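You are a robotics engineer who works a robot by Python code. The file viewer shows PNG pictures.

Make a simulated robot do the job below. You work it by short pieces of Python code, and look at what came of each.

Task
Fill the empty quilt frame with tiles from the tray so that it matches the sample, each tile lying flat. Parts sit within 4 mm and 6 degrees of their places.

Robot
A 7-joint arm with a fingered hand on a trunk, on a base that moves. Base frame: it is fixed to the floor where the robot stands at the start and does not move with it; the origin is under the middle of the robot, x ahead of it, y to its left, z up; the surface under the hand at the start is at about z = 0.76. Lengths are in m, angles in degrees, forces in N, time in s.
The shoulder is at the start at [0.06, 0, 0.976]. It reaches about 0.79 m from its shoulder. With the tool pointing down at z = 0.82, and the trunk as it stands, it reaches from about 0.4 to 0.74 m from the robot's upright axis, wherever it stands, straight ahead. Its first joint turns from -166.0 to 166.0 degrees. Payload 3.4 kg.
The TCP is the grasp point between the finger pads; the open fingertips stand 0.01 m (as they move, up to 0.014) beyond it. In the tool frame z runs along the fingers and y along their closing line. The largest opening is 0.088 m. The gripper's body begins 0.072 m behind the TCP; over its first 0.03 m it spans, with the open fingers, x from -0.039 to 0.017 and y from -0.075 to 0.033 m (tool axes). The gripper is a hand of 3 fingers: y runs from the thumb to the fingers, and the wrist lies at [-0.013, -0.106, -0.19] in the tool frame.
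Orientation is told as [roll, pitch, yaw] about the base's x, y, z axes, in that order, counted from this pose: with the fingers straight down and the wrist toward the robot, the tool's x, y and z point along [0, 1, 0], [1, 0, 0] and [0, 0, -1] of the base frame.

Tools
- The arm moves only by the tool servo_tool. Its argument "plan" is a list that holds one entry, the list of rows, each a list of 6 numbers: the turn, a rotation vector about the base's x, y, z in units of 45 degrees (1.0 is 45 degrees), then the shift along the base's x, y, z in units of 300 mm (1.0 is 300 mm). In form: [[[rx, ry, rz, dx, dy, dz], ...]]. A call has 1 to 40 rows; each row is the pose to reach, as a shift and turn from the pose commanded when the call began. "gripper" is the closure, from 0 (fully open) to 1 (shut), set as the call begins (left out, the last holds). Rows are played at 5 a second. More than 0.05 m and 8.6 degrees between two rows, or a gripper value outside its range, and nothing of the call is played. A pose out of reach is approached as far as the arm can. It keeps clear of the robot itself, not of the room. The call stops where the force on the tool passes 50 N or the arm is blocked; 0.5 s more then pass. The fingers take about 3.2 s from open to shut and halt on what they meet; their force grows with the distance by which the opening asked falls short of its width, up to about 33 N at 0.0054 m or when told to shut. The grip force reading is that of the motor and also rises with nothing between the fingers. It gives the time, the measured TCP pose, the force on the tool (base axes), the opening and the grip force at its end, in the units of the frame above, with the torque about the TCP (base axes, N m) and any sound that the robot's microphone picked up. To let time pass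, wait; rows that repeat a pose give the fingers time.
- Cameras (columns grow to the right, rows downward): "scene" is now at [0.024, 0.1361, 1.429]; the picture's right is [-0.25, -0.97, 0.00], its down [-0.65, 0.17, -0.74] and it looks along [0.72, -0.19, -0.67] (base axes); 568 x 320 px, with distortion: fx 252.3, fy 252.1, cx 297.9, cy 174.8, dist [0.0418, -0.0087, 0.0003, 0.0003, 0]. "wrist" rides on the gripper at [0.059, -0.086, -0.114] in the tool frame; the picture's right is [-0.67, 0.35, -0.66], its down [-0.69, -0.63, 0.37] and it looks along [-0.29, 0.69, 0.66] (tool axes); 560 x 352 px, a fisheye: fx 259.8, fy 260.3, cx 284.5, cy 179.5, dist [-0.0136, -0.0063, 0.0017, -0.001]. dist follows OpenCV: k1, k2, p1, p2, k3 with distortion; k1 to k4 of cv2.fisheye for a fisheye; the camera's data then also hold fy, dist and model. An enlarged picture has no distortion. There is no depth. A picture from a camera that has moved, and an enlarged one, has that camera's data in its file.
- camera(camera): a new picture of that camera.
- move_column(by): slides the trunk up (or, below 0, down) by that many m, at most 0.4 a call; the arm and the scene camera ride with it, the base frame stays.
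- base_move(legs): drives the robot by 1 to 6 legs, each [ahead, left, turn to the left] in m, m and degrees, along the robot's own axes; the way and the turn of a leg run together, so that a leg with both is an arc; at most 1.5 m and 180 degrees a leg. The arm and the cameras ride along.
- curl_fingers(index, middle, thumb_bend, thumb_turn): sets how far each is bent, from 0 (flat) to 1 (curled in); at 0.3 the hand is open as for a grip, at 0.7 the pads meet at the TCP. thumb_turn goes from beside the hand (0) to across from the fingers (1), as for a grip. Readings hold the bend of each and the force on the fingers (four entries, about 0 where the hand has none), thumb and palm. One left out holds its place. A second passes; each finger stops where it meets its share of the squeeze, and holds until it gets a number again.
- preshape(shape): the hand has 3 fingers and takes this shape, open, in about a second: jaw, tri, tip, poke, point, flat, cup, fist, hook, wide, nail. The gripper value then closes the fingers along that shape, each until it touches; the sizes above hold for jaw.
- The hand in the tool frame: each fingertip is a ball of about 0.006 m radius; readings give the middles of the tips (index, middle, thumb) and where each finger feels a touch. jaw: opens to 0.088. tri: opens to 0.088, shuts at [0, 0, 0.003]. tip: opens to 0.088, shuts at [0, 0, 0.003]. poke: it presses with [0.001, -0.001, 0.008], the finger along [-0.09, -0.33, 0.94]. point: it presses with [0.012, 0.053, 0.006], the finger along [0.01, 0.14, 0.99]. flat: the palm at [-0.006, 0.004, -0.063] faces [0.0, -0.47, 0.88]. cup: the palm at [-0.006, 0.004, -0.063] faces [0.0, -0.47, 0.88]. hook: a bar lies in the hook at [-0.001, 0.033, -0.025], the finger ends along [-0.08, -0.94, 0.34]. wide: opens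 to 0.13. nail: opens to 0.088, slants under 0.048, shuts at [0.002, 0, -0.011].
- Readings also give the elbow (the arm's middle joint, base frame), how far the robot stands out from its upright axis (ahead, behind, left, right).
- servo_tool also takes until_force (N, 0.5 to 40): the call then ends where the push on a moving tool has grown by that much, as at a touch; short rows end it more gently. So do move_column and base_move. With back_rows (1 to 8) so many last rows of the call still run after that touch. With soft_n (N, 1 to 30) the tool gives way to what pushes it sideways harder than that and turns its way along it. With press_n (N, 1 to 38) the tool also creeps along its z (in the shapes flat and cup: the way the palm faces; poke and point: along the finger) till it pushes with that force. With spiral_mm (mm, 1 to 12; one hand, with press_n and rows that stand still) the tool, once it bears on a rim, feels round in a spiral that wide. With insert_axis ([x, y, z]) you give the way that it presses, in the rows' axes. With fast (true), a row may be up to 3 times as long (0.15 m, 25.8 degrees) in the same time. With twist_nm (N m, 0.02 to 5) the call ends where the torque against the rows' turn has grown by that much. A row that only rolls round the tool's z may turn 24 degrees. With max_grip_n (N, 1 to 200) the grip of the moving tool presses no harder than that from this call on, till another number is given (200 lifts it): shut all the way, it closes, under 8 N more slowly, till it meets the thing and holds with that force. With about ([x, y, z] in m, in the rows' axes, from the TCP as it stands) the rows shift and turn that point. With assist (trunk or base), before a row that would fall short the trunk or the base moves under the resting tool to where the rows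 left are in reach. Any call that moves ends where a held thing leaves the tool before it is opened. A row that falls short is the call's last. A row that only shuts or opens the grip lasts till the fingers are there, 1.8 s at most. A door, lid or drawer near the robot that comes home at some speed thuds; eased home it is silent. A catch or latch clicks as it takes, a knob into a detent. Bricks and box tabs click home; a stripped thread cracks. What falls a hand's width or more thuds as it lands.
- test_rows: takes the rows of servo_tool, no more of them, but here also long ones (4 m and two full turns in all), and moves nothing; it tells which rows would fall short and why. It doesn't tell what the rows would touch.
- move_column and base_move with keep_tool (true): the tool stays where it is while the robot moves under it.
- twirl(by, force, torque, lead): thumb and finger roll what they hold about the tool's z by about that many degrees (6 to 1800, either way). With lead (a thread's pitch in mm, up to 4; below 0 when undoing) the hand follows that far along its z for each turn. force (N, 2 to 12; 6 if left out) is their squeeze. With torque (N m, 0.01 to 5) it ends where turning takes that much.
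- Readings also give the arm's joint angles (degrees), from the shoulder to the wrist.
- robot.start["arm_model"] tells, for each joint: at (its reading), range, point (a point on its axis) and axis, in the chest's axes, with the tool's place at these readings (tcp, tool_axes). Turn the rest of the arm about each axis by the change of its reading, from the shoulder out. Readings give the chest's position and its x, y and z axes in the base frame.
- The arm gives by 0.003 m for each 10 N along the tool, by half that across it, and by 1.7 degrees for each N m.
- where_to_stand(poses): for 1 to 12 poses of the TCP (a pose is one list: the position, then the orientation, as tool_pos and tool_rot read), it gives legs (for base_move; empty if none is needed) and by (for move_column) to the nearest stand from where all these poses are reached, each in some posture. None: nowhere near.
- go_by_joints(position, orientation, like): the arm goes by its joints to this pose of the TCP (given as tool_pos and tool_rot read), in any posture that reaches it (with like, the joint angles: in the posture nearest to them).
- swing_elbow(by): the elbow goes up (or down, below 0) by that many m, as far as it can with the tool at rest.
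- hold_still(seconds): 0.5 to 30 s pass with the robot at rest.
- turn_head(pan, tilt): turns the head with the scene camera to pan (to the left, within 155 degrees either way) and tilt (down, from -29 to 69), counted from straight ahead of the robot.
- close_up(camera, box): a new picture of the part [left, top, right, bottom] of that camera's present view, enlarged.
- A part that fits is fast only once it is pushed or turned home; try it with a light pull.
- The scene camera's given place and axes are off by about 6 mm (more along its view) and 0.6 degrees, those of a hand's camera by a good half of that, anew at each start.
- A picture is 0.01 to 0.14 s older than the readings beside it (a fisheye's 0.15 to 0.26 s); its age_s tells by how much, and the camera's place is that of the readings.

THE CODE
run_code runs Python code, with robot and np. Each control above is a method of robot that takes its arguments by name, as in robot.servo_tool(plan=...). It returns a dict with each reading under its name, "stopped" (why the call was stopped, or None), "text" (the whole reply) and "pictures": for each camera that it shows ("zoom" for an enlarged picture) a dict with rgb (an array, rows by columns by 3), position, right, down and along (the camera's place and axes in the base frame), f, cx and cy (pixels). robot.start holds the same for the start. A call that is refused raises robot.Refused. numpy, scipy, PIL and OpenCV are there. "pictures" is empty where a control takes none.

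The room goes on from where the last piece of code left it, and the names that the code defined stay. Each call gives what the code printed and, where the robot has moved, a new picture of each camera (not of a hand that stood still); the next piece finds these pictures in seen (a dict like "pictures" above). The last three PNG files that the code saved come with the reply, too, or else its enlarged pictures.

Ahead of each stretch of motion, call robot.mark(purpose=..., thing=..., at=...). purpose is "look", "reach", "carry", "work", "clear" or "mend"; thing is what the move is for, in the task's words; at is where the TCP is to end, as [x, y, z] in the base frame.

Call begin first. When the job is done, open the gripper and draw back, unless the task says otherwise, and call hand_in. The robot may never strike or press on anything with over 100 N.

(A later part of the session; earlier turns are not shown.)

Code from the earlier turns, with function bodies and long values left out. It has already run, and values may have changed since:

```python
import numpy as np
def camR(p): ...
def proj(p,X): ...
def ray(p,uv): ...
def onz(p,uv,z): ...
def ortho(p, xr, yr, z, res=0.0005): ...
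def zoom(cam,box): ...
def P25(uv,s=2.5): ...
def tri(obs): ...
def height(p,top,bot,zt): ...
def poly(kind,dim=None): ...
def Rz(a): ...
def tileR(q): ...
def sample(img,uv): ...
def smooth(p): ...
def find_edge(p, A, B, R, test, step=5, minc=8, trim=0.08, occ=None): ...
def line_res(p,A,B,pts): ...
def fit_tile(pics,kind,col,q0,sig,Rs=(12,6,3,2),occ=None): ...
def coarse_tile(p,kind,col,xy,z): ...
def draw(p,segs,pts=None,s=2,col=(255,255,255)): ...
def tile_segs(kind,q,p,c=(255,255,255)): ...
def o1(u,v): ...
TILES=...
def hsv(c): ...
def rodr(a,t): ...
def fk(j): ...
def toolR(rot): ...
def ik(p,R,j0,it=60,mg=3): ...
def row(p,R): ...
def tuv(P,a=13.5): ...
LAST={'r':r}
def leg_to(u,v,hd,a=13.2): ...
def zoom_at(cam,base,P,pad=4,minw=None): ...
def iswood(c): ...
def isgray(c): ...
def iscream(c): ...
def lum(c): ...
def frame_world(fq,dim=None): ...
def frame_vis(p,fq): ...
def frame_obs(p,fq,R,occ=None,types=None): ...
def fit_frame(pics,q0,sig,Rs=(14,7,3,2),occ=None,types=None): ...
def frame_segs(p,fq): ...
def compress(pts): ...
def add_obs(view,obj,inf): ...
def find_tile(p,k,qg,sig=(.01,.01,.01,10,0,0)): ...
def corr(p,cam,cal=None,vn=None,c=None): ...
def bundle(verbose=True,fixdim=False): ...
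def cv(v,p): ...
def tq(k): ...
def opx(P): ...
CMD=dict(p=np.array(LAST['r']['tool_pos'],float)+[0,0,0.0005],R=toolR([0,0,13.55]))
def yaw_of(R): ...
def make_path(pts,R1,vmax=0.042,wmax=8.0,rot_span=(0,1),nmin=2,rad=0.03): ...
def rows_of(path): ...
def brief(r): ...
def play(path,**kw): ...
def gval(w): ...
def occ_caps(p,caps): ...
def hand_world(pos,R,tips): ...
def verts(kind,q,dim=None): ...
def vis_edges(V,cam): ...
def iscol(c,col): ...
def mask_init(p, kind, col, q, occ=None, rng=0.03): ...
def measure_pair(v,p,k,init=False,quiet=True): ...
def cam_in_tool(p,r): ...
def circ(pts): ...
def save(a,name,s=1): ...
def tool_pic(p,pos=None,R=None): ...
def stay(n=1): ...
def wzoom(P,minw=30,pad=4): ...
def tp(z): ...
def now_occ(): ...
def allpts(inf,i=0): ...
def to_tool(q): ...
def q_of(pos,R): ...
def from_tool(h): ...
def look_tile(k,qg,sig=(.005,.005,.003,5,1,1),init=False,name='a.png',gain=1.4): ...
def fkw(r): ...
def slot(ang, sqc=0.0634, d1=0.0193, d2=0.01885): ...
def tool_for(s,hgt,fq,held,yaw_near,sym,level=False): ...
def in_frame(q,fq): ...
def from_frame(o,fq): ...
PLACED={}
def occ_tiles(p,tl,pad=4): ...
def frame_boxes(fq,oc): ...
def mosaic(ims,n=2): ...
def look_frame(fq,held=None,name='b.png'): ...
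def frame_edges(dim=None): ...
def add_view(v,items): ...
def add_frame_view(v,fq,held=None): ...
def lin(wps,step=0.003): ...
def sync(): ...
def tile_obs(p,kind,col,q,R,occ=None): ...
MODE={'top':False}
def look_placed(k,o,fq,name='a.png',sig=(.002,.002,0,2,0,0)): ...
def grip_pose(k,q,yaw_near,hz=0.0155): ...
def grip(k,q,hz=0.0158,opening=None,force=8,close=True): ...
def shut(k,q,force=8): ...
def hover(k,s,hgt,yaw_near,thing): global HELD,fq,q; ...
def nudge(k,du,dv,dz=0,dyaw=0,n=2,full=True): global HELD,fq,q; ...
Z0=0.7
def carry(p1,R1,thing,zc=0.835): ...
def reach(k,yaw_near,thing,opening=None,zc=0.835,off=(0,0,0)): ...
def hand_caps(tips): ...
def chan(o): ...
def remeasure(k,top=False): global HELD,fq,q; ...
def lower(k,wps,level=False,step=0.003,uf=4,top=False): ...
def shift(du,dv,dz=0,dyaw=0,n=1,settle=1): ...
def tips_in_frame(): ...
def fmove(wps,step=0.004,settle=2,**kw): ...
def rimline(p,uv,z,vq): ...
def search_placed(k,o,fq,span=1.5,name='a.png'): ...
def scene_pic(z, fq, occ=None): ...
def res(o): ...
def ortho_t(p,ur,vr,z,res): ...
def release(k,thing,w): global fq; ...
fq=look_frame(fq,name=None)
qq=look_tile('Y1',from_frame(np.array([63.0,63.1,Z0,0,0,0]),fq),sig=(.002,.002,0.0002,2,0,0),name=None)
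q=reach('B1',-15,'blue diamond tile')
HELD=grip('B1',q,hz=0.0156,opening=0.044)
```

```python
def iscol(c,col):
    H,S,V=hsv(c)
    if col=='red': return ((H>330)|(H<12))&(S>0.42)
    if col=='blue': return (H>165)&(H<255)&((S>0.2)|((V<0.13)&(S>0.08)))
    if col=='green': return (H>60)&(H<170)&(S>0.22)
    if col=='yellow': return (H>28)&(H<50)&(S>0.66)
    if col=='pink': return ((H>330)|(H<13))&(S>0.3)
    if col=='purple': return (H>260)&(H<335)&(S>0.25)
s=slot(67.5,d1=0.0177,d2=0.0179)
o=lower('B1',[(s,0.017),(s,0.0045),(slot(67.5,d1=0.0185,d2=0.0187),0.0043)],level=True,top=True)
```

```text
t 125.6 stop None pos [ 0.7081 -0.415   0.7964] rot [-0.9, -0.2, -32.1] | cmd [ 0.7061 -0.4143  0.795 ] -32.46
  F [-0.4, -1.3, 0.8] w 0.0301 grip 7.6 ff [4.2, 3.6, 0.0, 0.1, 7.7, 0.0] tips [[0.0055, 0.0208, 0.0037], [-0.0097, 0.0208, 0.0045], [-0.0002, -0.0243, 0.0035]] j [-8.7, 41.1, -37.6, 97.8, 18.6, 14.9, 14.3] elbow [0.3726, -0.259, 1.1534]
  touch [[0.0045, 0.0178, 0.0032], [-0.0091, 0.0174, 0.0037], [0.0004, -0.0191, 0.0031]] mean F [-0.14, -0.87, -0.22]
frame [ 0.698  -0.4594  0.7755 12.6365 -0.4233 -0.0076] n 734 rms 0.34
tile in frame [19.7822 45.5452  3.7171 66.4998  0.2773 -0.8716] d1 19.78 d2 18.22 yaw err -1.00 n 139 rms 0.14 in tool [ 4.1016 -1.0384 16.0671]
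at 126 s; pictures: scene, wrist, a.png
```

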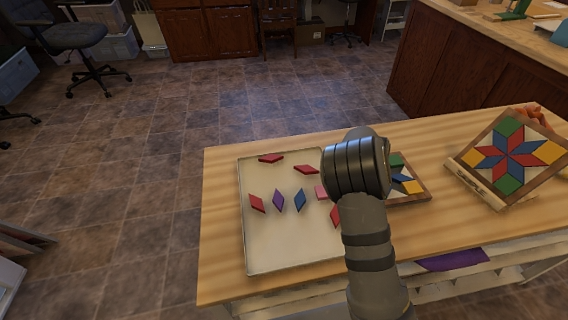

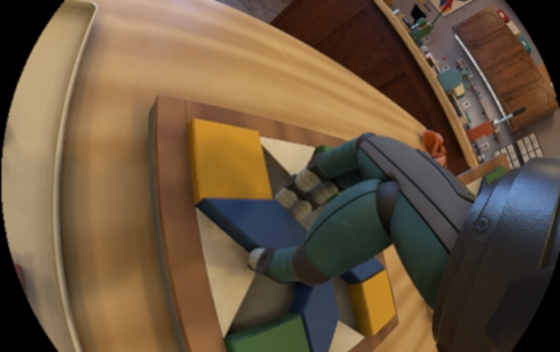

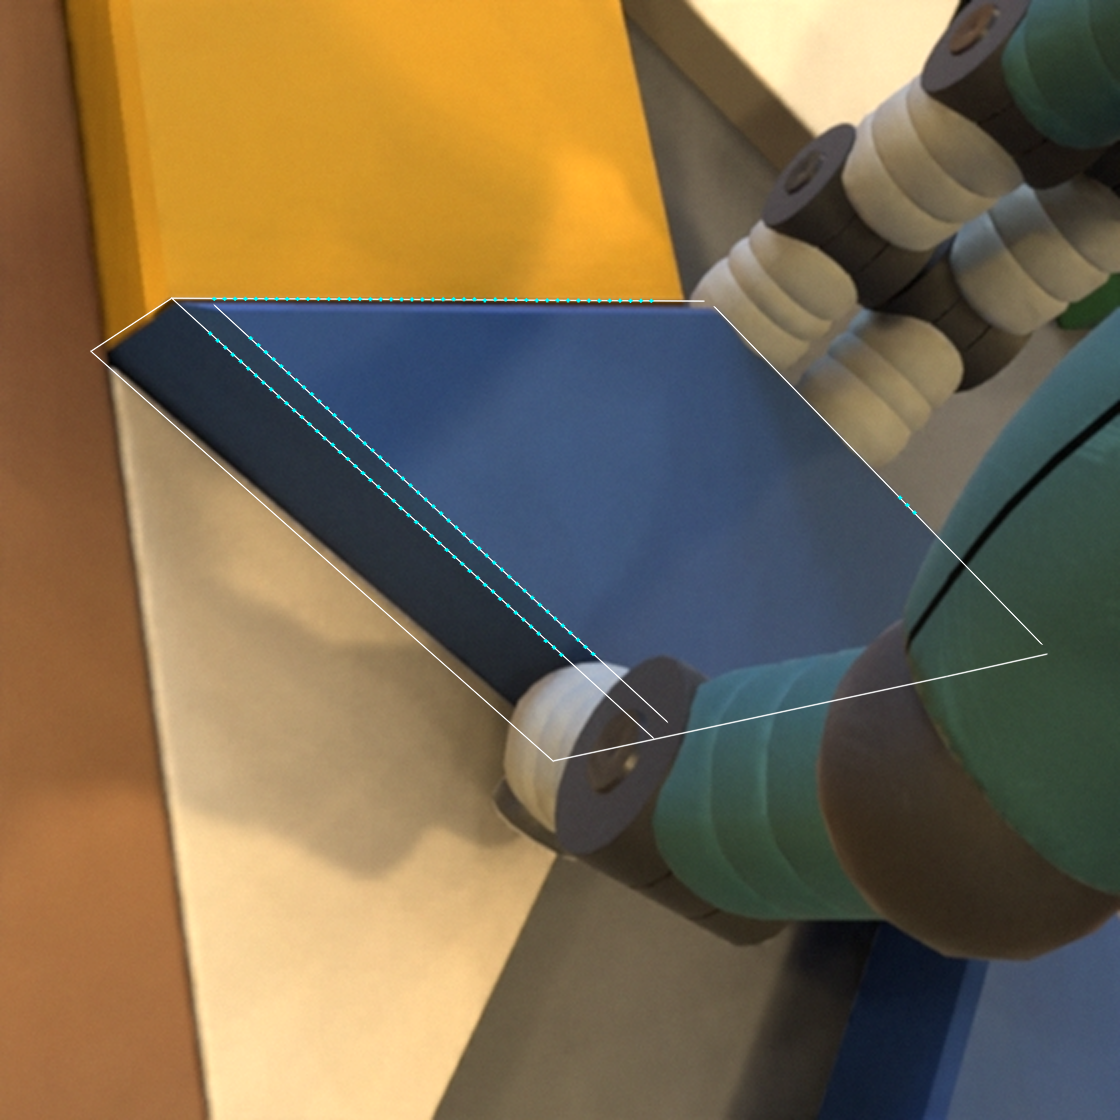

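```python
def iscol(c,col):
    H,S,V=hsv(c)
    if col=='red': return ((H>330)|(H<12))&(S>0.42)
    if col=='blue': return (H>170)&(H<250)&(S>0.2)
    if col=='green': return (H>60)&(H<170)&(S>0.22)
    if col=='yellow': return (H>28)&(H<50)&(S>0.66)
    if col=='pink': return ((H>330)|(H<13))&(S>0.3)
    if col=='purple': return (H>260)&(H<335)&(S>0.25)
HELD=(np.array([0.0027,-0.001,0.0161]),HELD[1])
release('B1','blue diamond tile',0.042)
search_placed('Y1',PLACED['Y1'],fq,span=0.6,name=None)
```

```text
t 126.8 stop None pos [ 0.708  -0.4145  0.7961] rot [-0.8, -0.2, -32.1] | cmd [ 0.7061 -0.4143  0.795 ] -32.46
  F [0.1, -0.3, 0.0] w 0.0416 grip 0.0 ff [0.0, 0.0, 0.0, 0.0, 0.1, 0.1] tips [[0.0053, 0.0272, 0.0027], [-0.0094, 0.0271, 0.0025], [0.0004, -0.0278, 0.0022]] j [-8.7, 41.1, -37.6, 97.8, 18.6, 14.9, 14.3] elbow [0.3726, -0.259, 1.1534]
frame [ 0.6976 -0.4606  0.7761 12.653  -0.4464 -0.0105] n 713 rms 0.34
B1 lies at [19.0506 45.5777  0.7007 66.9028 -0.      0.    ] d1 19.05 d2 18.76 yaw err -0.60 n 168 rms 0.15 edges 4
B1 lies at [19.0587 45.7795  0.8469 67.0484  0.2708 -0.0348] n 168 rms 0.14 edges 4
[[41.3832 27.5681 16.5529]
 [30.8999 17.2676 16.9284]
 [-0.9001 63.0812 17.0014]]
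Y1 lies at [63.2103 62.8419  0.7038 -0.8761 -0.      0.    ]  n 348 rms 0.28 edges 6
at 127 s; pictures: scene, wrist, a.png
```

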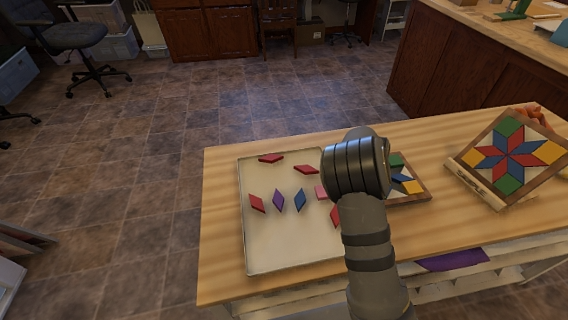

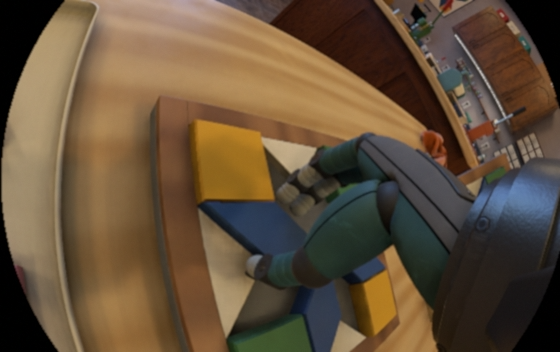

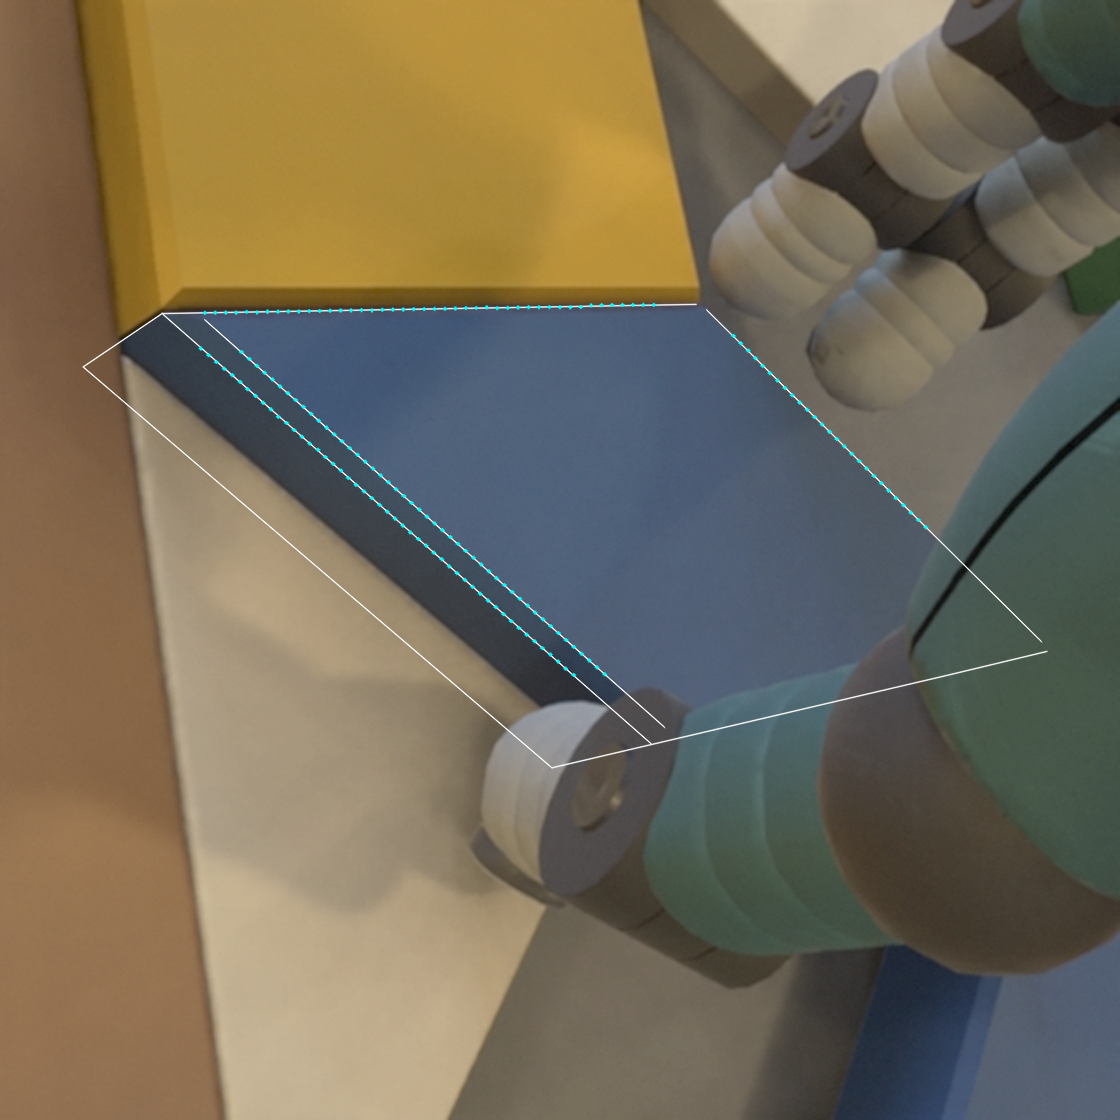

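```python
PLACED['Y1']=np.array([63.2,62.9,Z0,-0.85,0,0])
q=reach('B2',62,'blue diamond tile',0.046)
```

```text
t 131.1 stop None pos [ 0.6073 -0.1775  0.8036] rot [-0.1, 0.2, 62.1] | cmd [ 0.606  -0.1777  0.8035] 61.6
  F [-0.6, 0.4, -0.1] w 0.0455 grip 0.1 ff [0.0, 0.0, 0.0, 0.0, 0.0, 0.0] tips [[0.0047, 0.0279, 0.0025], [-0.0093, 0.029, 0.0032], [-0.0005, -0.0298, 0.003]] j [37.4, 30.0, 33.5, 110.6, 33.9, 27.6, -87.0] elbow [0.3379, -0.3579, 1.1883]
B2 [  0.6031  -0.1764   0.7638 173.415    0.3288  -0.5988] n 220 rms 0.17 edges 7 f 947.9 in tool [ 3.1053 -0.2326 39.6735]
at 131 s; pictures: scene, wrist, a.png
```

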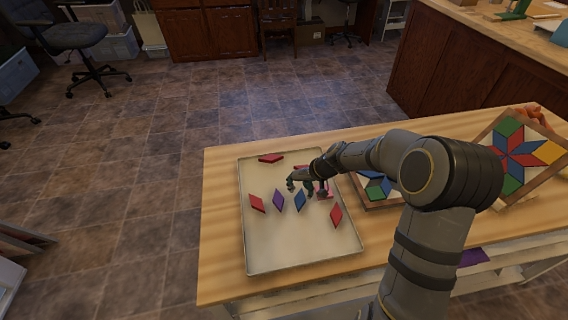

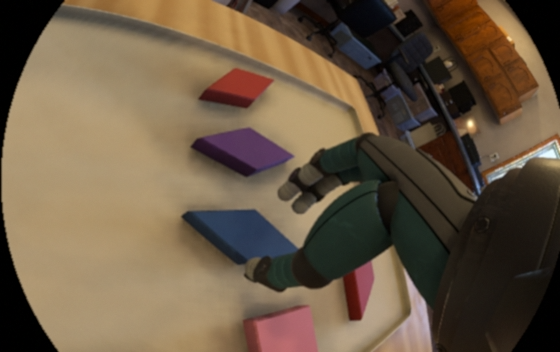

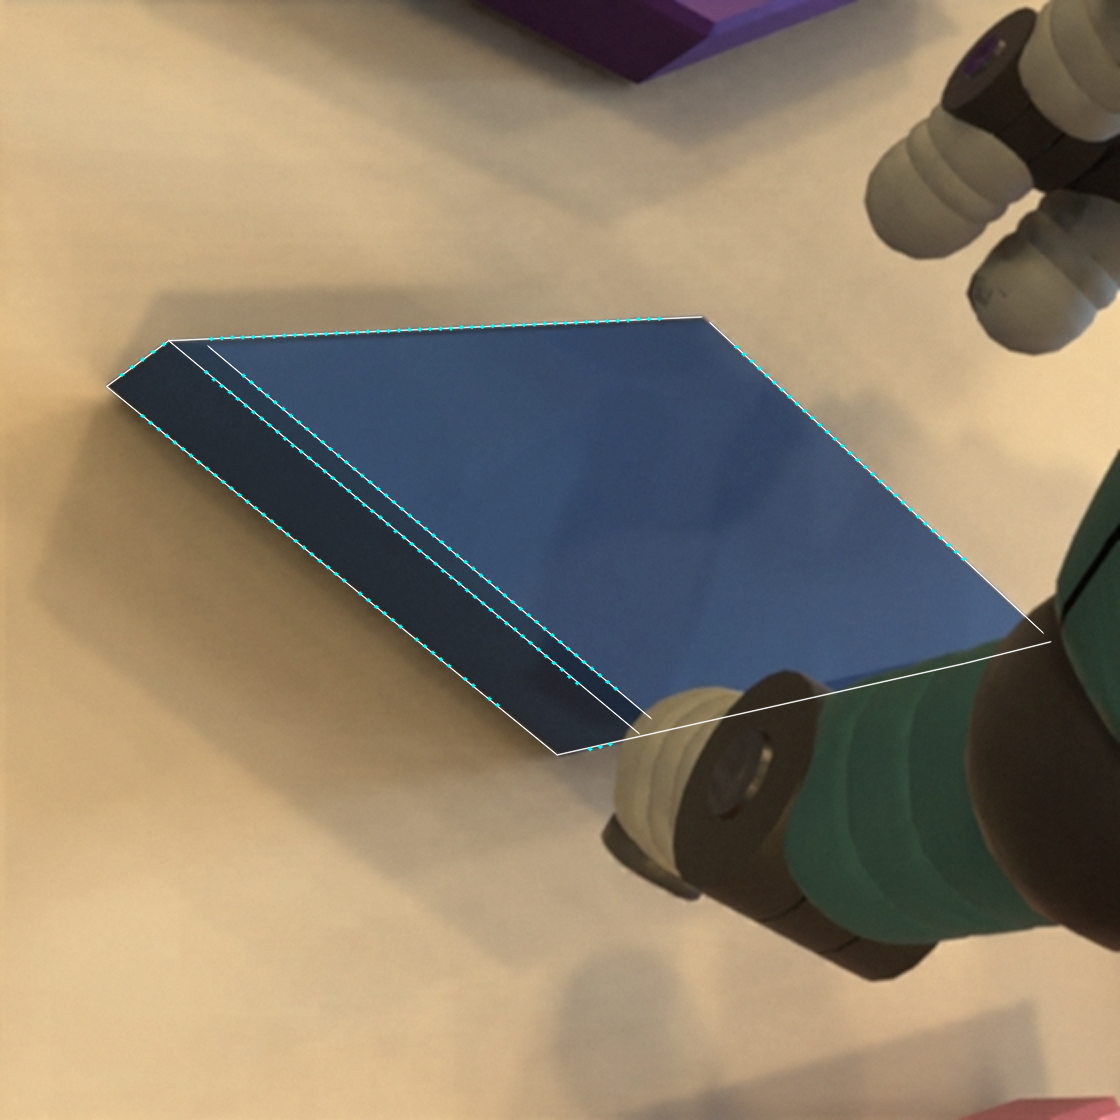

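```python
q2=q.copy(); q2[:3]+=CMD['R']@[0.0007,0,0]
grip('B2',q2,hz=0.0157,close=False); HELD=shut('B2',q)
assert 0.014<HELD[0][2]<0.0168 and LAST['r']['grasp_force']>6
hover('B2',slot(337.5,d1=0.0180,d2=0.0180),0.0185,58,'blue diamond tile'); print(chan(in_frame(q,fq)))
for k in ('B1','B3','B4','Y1','G1'): search_placed(k,PLACED[k],fq,span=0.5,name=None)
```

```text
t 132.3 stop None pos [ 0.6066 -0.1793  0.7809] rot [-0.1, 0.1, 61.5] | cmd [ 0.605  -0.1774  0.7795] 60.92
  F [-1.3, 0.1, 0.1] w 0.0455 grip 0.0 ff [0.1, 0.0, 0.0, 0.1, 0.0, 0.0] tips [[0.0047, 0.0279, 0.0025], [-0.0093, 0.029, 0.0032], [-0.0005, -0.0298, 0.003]] j [37.8, 33.8, 33.9, 111.1, 34.3, 23.9, -89.3] elbow [0.3481, -0.3632, 1.178]
t 133.8 stop None pos [ 0.6067 -0.1793  0.7809] rot [-0.1, 0.1, 61.5] | cmd [ 0.605  -0.1774  0.7795] 60.92
  F [-0.9, 0.3, -0.2] w 0.0331 grip 8.1 ff [5.0, 2.1, 0.0, 0.1, 7.2, 0.1] tips [[0.0048, 0.0216, 0.0022], [-0.0097, 0.0217, 0.003], [-0.0005, -0.023, 0.0021]] j [37.8, 33.8, 33.9, 111.1, 34.3, 23.8, -89.4] elbow [0.3481, -0.3632, 1.178]
  touch [[0.0048, 0.0179, 0.0028], [-0.0087, 0.0171, 0.003], [-0.0004, -0.0189, 0.0024]]
B2 [  0.6026  -0.1764   0.7636 172.8995  -0.75    -0.6375] n 168 rms 0.2 edges 6 f 911.3 in tool [ 2.5831 -0.2992 15.9709]
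t 138.0 stop None pos [ 0.7479 -0.4688  0.8112] rot [-0.1, -0.1, 59.0] | cmd [ 0.7469 -0.4689  0.8102] 58.41
  F [-0.2, 0.0, -0.9] w 0.0321 grip 7.6 ff [4.9, 2.1, 0.1, 0.0, 7.1, 0.1] tips [[0.0048, 0.0216, 0.0022], [-0.0097, 0.0217, 0.003], [-0.0005, -0.023, 0.0021]] j [42.3, 79.9, 18.5, 15.1, 18.8, 82.3, -87.0] elbow [0.4229, -0.4268, 0.9934]
  touch [[0.0051, 0.0166, 0.0028], [-0.0099, 0.0167, 0.0026], [0.0003, -0.0194, 0.0023]]
B2 [  0.7452  -0.4686   0.7938 170.6054  -2.1665  -2.1379] n 191 rms 0.2 edges 6 f 910.5 in tool [ 1.692  -0.5804 16.3932]
frame [ 0.699  -0.4612  0.7755 12.5302  0.1106  0.0137] n 648 rms 0.21
tile in frame [ 43.4521 -17.2002  18.3006 158.077   -2.6896  -1.6065] aim [ 43.4558 -18.     337.5   ]
d1 17.20 d2 18.56 yaw err 0.58
B1 lies at [18.8409 45.7314  0.7014 67.0144 -0.      0.    ] d1 18.84 d2 19.01 yaw err -0.49 n 213 rms 0.11 edges 5
B3 lies at [-18.7681 -45.6186   0.7039  67.1781  -0.       0.    ] d1 18.77 d2 18.99 yaw err -0.32 n 302 rms 0.50 edges 6
B4 lies at [-45.206   18.231    0.6994 157.5068  -0.       0.    ] d1 18.23 d2 19.07 yaw err 0.01 n 269 rms 0.23 edges 6
Y1 lies at [63.0391 63.1128  0.6986 -0.8303 -0.      0.    ]  n 267 rms 0.14 edges 5
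G1 lies at [ 63.2677 -62.974    0.6989  -0.4625  -0.       0.    ]  n 204 rms 0.10 edges 4
at 138 s; pictures: scene, wrist, a.png, b.png
```

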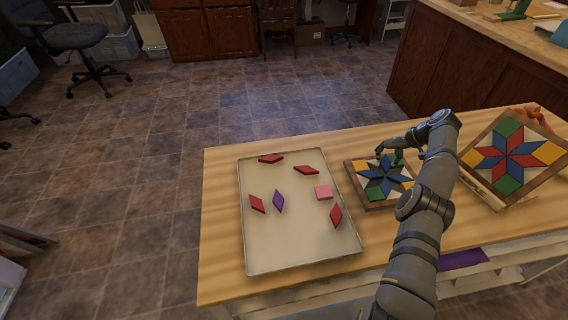

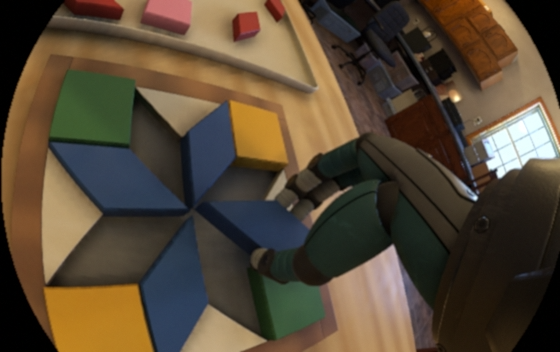

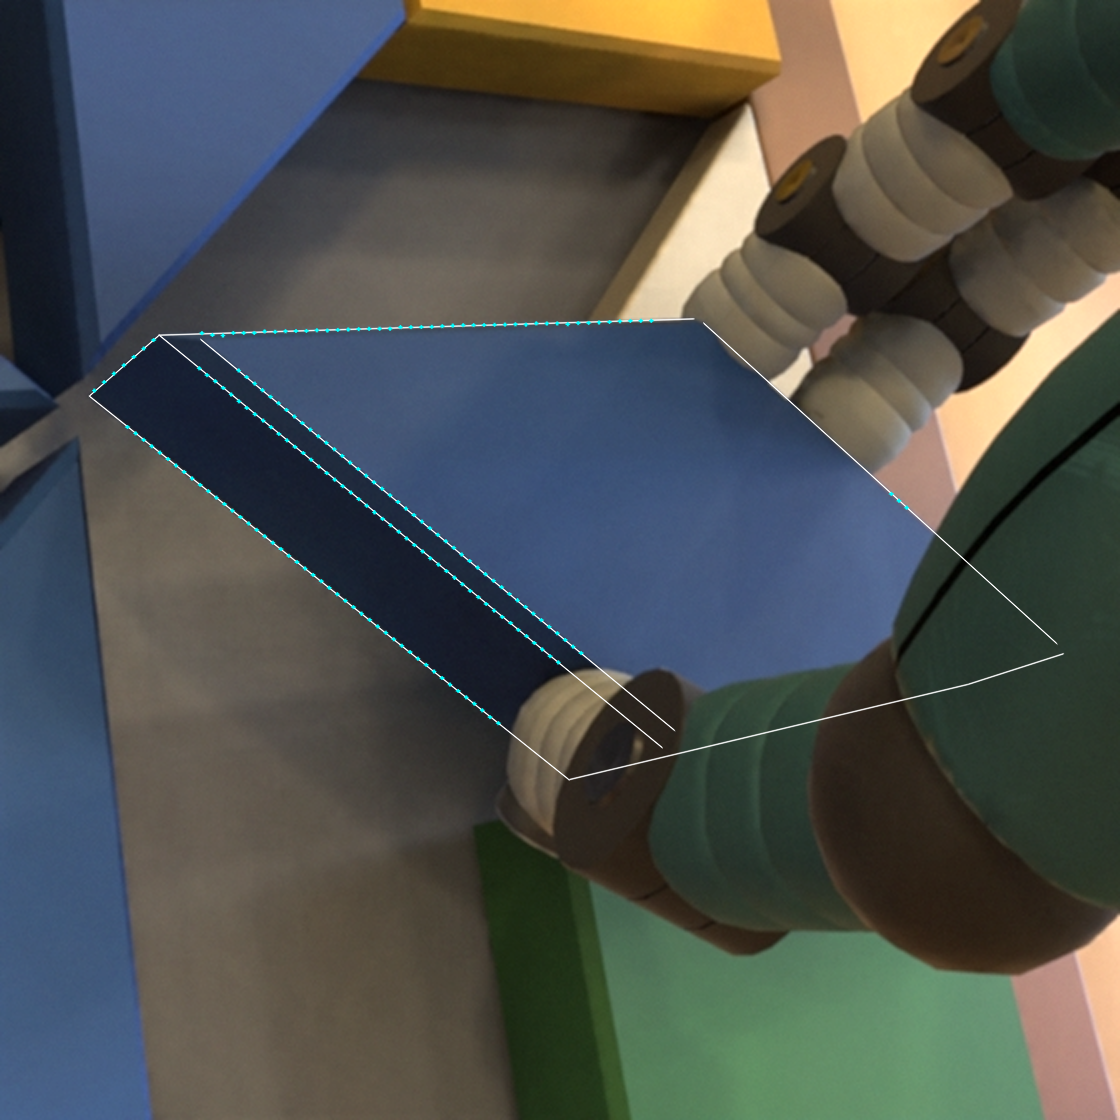

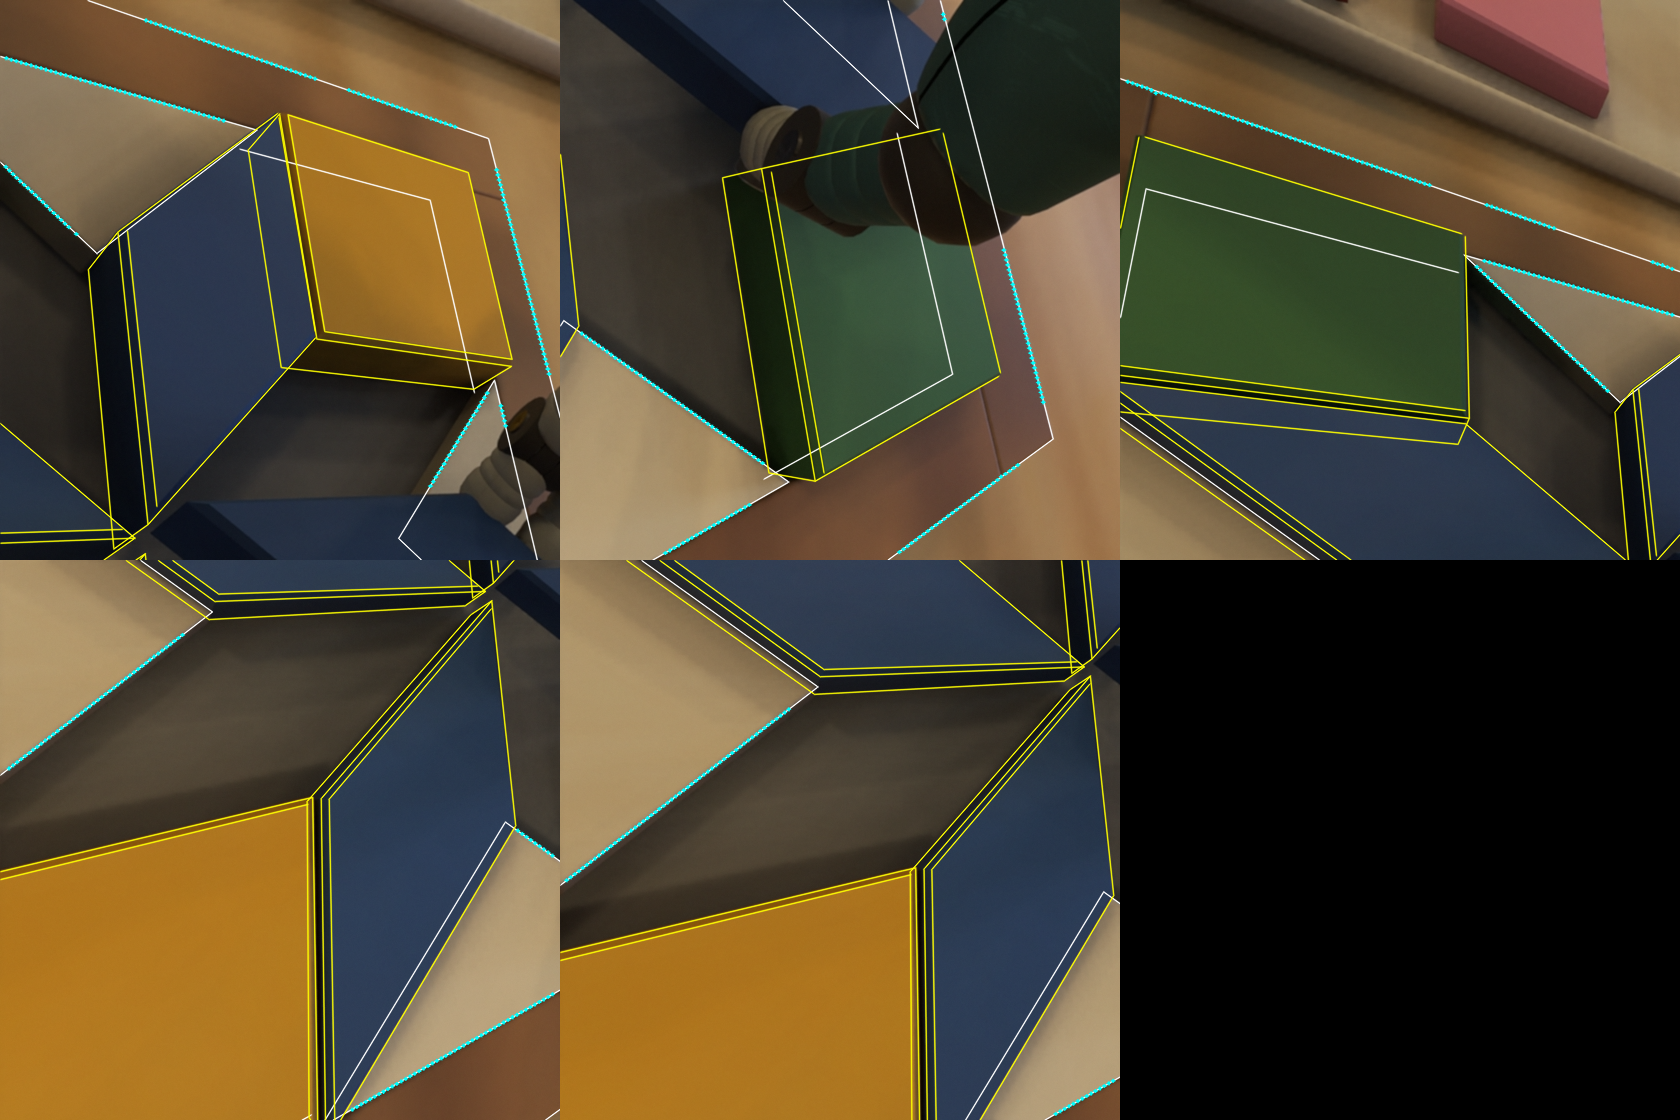

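```python
for lv in (False,True):
    for d1,d2,h in ((0.018,0.018,0.01),(0.0186,0.019,0.002),(0.0186,0.0235,0.002)):
        w=tool_for(slot(337.5,d1=d1,d2=d2),h,fq,HELD,58,180,lv); print(lv,d2,robot.test_rows(plan=[rows_of([w])])['text'].split('\n')[0][:110],np.linalg.norm(w[0]+w[1]@[-0.013,-0.106,-0.19]-(np.array(LAST['r']['chest position'])+Rz(13.4)@[0.0607,0,0])))
for j4 in (2,10,15,20,30,40,50):
    _,_,ps,_=fk([0,0,0,j4,0,0,0]); print(j4,np.linalg.norm(ps[5]-ps[1]))
```

```text
False 0.018 every row is in reach 0.5722320785228898
False 0.019 every row is in reach 0.5740235381451111
False 0.0235 would fall short: row 1 (row 1: the arm is stretched; short by 0.019 m and 1.0 degrees; no clear posture reach 0.5789965294648755
True 0.018 would fall short: row 1 (row 1: the arm is stretched; short by 0.009 m and 3.0 degrees; no clear posture reach 0.5827113118452282
True 0.019 would fall short: row 1 (row 1: the arm is stretched; short by 0.017 m and 3.0 degrees; no clear posture reach 0.5845352725032673
True 0.0235 would fall short: row 1 (row 1: the arm is stretched; short by 0.019 m and 3.0 degrees; no clear posture reach 0.5894810205927639
2 0.5721058407004094
10 0.5748092068779133
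15 0.5750877099662258
20 0.574279719789681
30 0.5694126636826484
40 0.5602459388661358
50 0.546851010375169
at 138 s; pictures: scene, wrist
```

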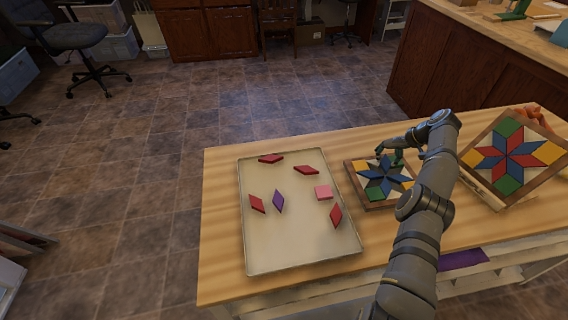

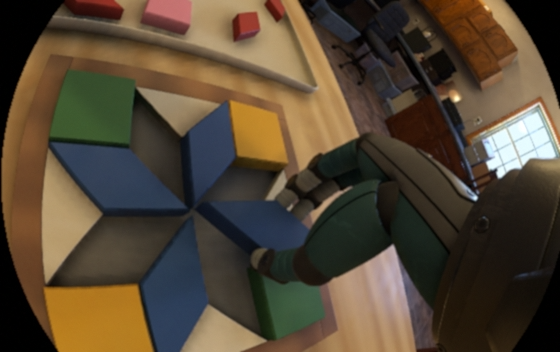

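```python
w=tool_for(slot(337.5),0.003,fq,HELD,58,180,True)
robot.mark(purpose='carry',thing='blue diamond tile',at=w[0].tolist())
r=play(make_path([CMD['p']+[-0.008,0.003,0.014]],CMD['R'],vmax=0.01)); s0=sync()
r=robot.base_move(legs=[[0,-0.05,0]],keep_tool=True); LAST['r']=r; print(r['stopped'],r['robot x, y, heading'],r['chest position'])
d=sync()-s0; print(d); CMD['p']=CMD['p']+d; brief(r)
w=tool_for(slot(337.5,d1=0.0181,d2=0.0181),0.0195,fq,HELD,58,180,True); path=make_path([w[0]],w[1],vmax=0.007); print(robot.test_rows(plan=[rows_of(path)])['text'])
r=play(path+path[-1:]*2)
q=look_tile('B2',from_tool(HELD),sig=(.002,.002,.001,3,2,2)); HELD=to_tool(q); fq=look_frame(fq,('di',q),name=None); o=in_frame(q,fq); print(o,chan(o))
```

```text
t 138.9 stop None pos [ 0.739  -0.467   0.8269] rot [0.0, 0.0, 59.0] | cmd [ 0.7389 -0.4659  0.8242] 58.41
  F [-0.1, -0.1, 0.1] w 0.0315 grip 7.5 ff [5.1, 1.8, 0.1, 0.0, 6.9, 0.1] tips [[0.0052, 0.0199, 0.0032], [-0.0103, 0.0208, 0.0034], [-0.0007, -0.0241, 0.0025]] j [45.4, 70.4, 19.9, 30.5, 18.6, 77.1, -88.3] elbow [0.4079, -0.4384, 1.0339]
None [0.1398, -0.3752, 13.7] [0.1413, -0.3732, 0.9764]
[-0.0008 -0.0002  0.001 ]
t 140.6 stop None pos [ 0.7387 -0.4669  0.8273] rot [0.0, 0.0, 59.0] | cmd [ 0.7382 -0.4661  0.8251] 58.41
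  F [-0.6, 0.2, -0.7] w 0.0315 grip 7.9 ff [5.4, 1.5, 0.1, 0.1, 7.1, 0.0] tips [[0.0052, 0.0204, 0.0031], [-0.0104, 0.0221, 0.0022], [-0.0007, -0.0233, 0.0029]] j [46.4, 57.5, 21.7, 55.1, 20.3, 64.4, -88.9] elbow [0.4065, -0.4812, 1.0899]
every row is in reach
fingertips at the last pose, as now bent (base frame): [[0.756, -0.45, 0.81], [0.77, -0.457, 0.809], [0.738, -0.491, 0.809]]
t 141.8 stop None pos [ 0.7501 -0.4711  0.8116] rot [3.1, -0.8, 58.5] | cmd [ 0.748  -0.4704  0.8113] 57.82
  F [-0.3, -0.5, -0.8] w 0.0315 grip 7.9 ff [5.5, 1.5, 0.0, 0.0, 6.9, 0.0] tips [[0.0052, 0.0204, 0.0031], [-0.0104, 0.0221, 0.0022], [-0.0007, -0.0233, 0.0029]] j [44.5, 65.7, 21.0, 42.9, 20.0, 70.4, -86.5] elbow [0.4181, -0.4775, 1.0558]
B2 [  0.7452  -0.4693   0.7947 170.8077   1.9596   1.3228] n 187 rms 0.13 edges 6 f 895.5 in tool [ 2.0521 -0.7119 16.671 ]
frame [ 0.6976 -0.4606  0.7759 12.368  -0.0561  0.0134] n 581 rms 0.21
[ 44.6346 -18.7008  18.8055 158.4406   2.2494   0.8473] d1 18.70 d2 18.34 yaw err 0.94
at 142 s; pictures: scene, wrist, a.png
```

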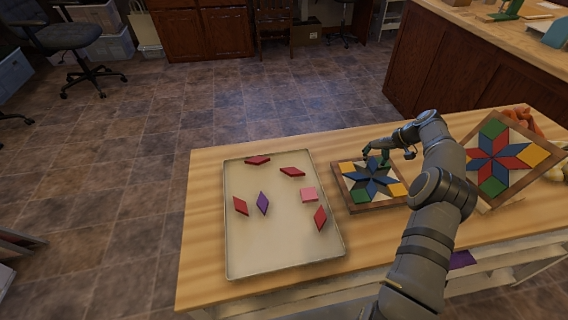

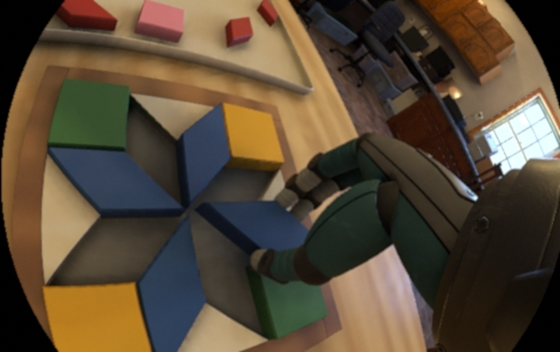

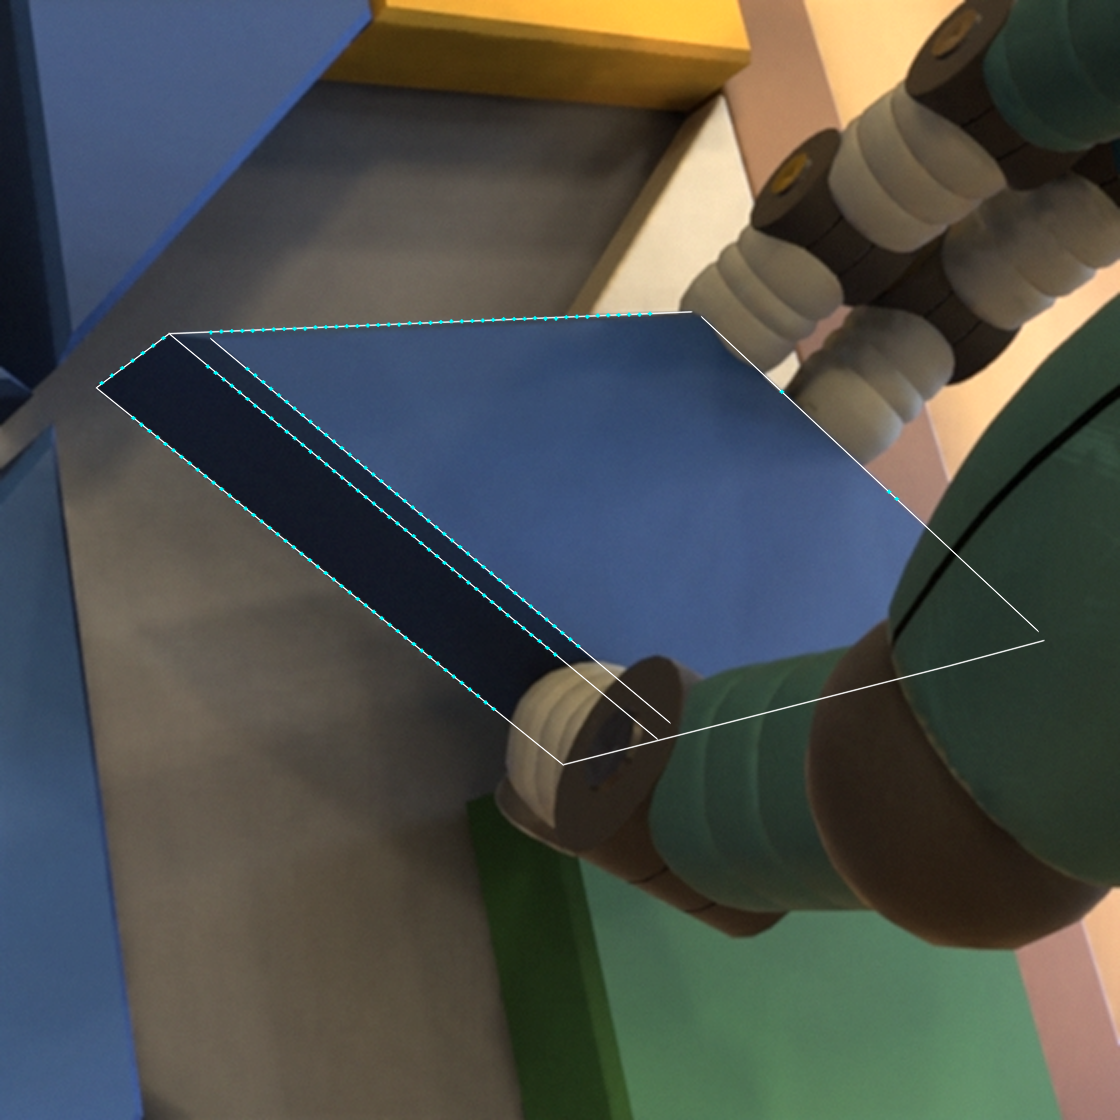

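```python
s=slot(337.5,d1=0.0181,d2=0.0181)
o=lower('B2',[(s,0.0175),(s,0.003),(slot(337.5,d1=0.0186,d2=0.0188),0.002)],level=True,step=0.004)
```

```text
t 143.8 stop None pos [ 0.7507 -0.4695  0.7961] rot [1.1, 0.0, 57.4] | cmd [ 0.7481 -0.4697  0.7945] 56.89
  F [-0.1, -0.2, -0.6] w 0.0315 grip 7.6 ff [5.4, 1.5, 0.0, 0.1, 6.9, 0.0] tips [[0.0052, 0.0204, 0.0031], [-0.0104, 0.0221, 0.0022], [-0.0007, -0.0233, 0.0029]] j [45.0, 63.5, 20.9, 49.7, 19.9, 63.8, -88.0] elbow [0.4183, -0.4792, 1.065]
  touch [[0.0052, 0.0159, 0.0028], [-0.0099, 0.0175, 0.0024], [-0.0001, -0.0185, 0.0025]] mean F [0.07, -0.16, -0.1]
frame [ 0.6978 -0.4617  0.7754 12.601  -0.1206 -0.1316] n 539 rms 0.15
tile in frame [ 45.0808 -17.6407   2.3923 157.2872   0.1033   0.2249] d1 17.64 d2 19.40 yaw err -0.21 n 182 rms 0.15 in tool [ 2.1167 -0.7723 16.6273]
at 144 s; pictures: scene, wrist, a.png
```

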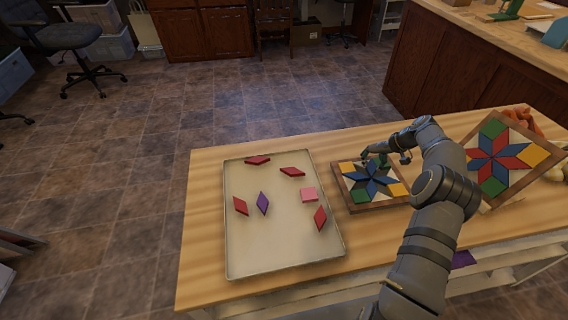

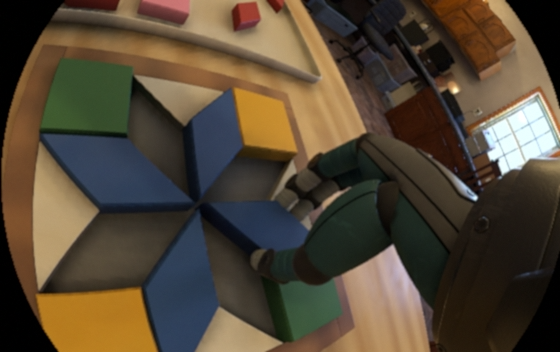

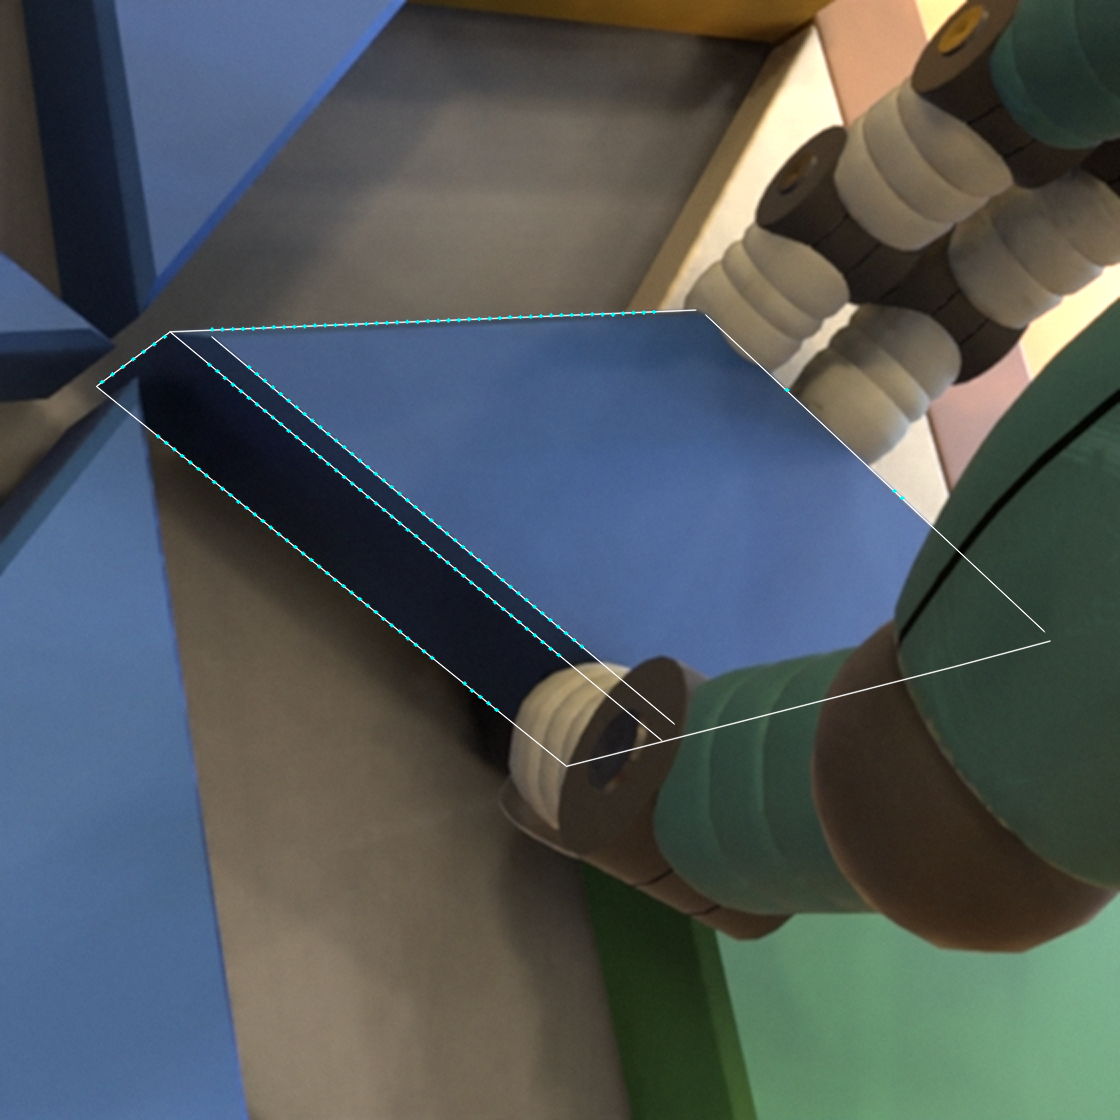

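```python
z=wzoom(verts('di',q),pad=8); p=tp(z)
for top in (False,True):
    MODE['top']=top; qq,inf=fit_tile([p],'di','blue',q,(.003,.003,.003,2,2,2),Rs=(4,3,2),occ=now_occ()); MODE['top']=False; print(top,in_frame(qq,fq),inf['n'],inf['rms'])
for k in ('B1','B4','Y1'):
    kind,col,_=TILES[k]; qk=from_frame(PLACED[k],fq); pk=tp(wzoom(verts(kind,qk),pad=8))
    for top in (False,True):
        MODE['top']=top; qq,inf=fit_tile([pk],kind,col,qk,(.003,.003,.003,2,0.05,0.05),Rs=(4,3,2),occ=now_occ()); MODE['top']=False; print(k,top,in_frame(qq,fq),inf['n'],inf['rms'])
z2=zoom('scene',[328,153,423,212]); tl=[(TILES[k][0],from_frame(o_,fq)) for k,o_ in PLACED.items()]+[('di',q)]
ps=scene_pic(z2,fq,lambda p:occ_tiles(p,tl,2))
im=draw(dict(ps,rgb=(255*(ps['rgb']/255.)**0.65).astype(np.uint8)),[sg for kind,qq in tl for sg in [(verts(kind,qq)[8+i],verts(kind,qq)[8+(i+1)%4]) for i in range(4)]],s=4); save(im[100:1200,300:1800],'b.png')
```

```text
False [ 44.9717 -17.6717   2.5847 157.3367   0.1925   0.2705] 182 0.14117369485736633
True [ 44.2096 -17.977    3.4665 157.5121  -0.0009   0.8919] 136 0.11964025229630527
B1 False [19.0727 45.8025  0.6206 67.0361 -0.0654 -0.3732] 274 0.2828769861177534
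B1 True [18.8263 45.6292  0.8492 66.9796 -0.0066 -0.0041] 217 0.08886596404445266
B4 False [-45.1464  18.1942   0.9691 157.5335   0.0799  -0.0138] 251 0.23680020430931167
B4 True [-45.1516  18.0635   1.1682 157.5129  -0.0026  -0.0029] 264 0.17218224189120981
Y1 False [63.4202 63.3879  0.3639 -0.883   0.1303 -0.1084] 330 0.40653462235293336
Y1 True [63.1086 63.1026  0.6555 -0.8604 -0.0018 -0.0053] 269 0.10101700125952627
scene fit [ 0.6994 -0.4605  0.7758 13.1431] 264 0.33
at 144 s; pictures: b.png
```

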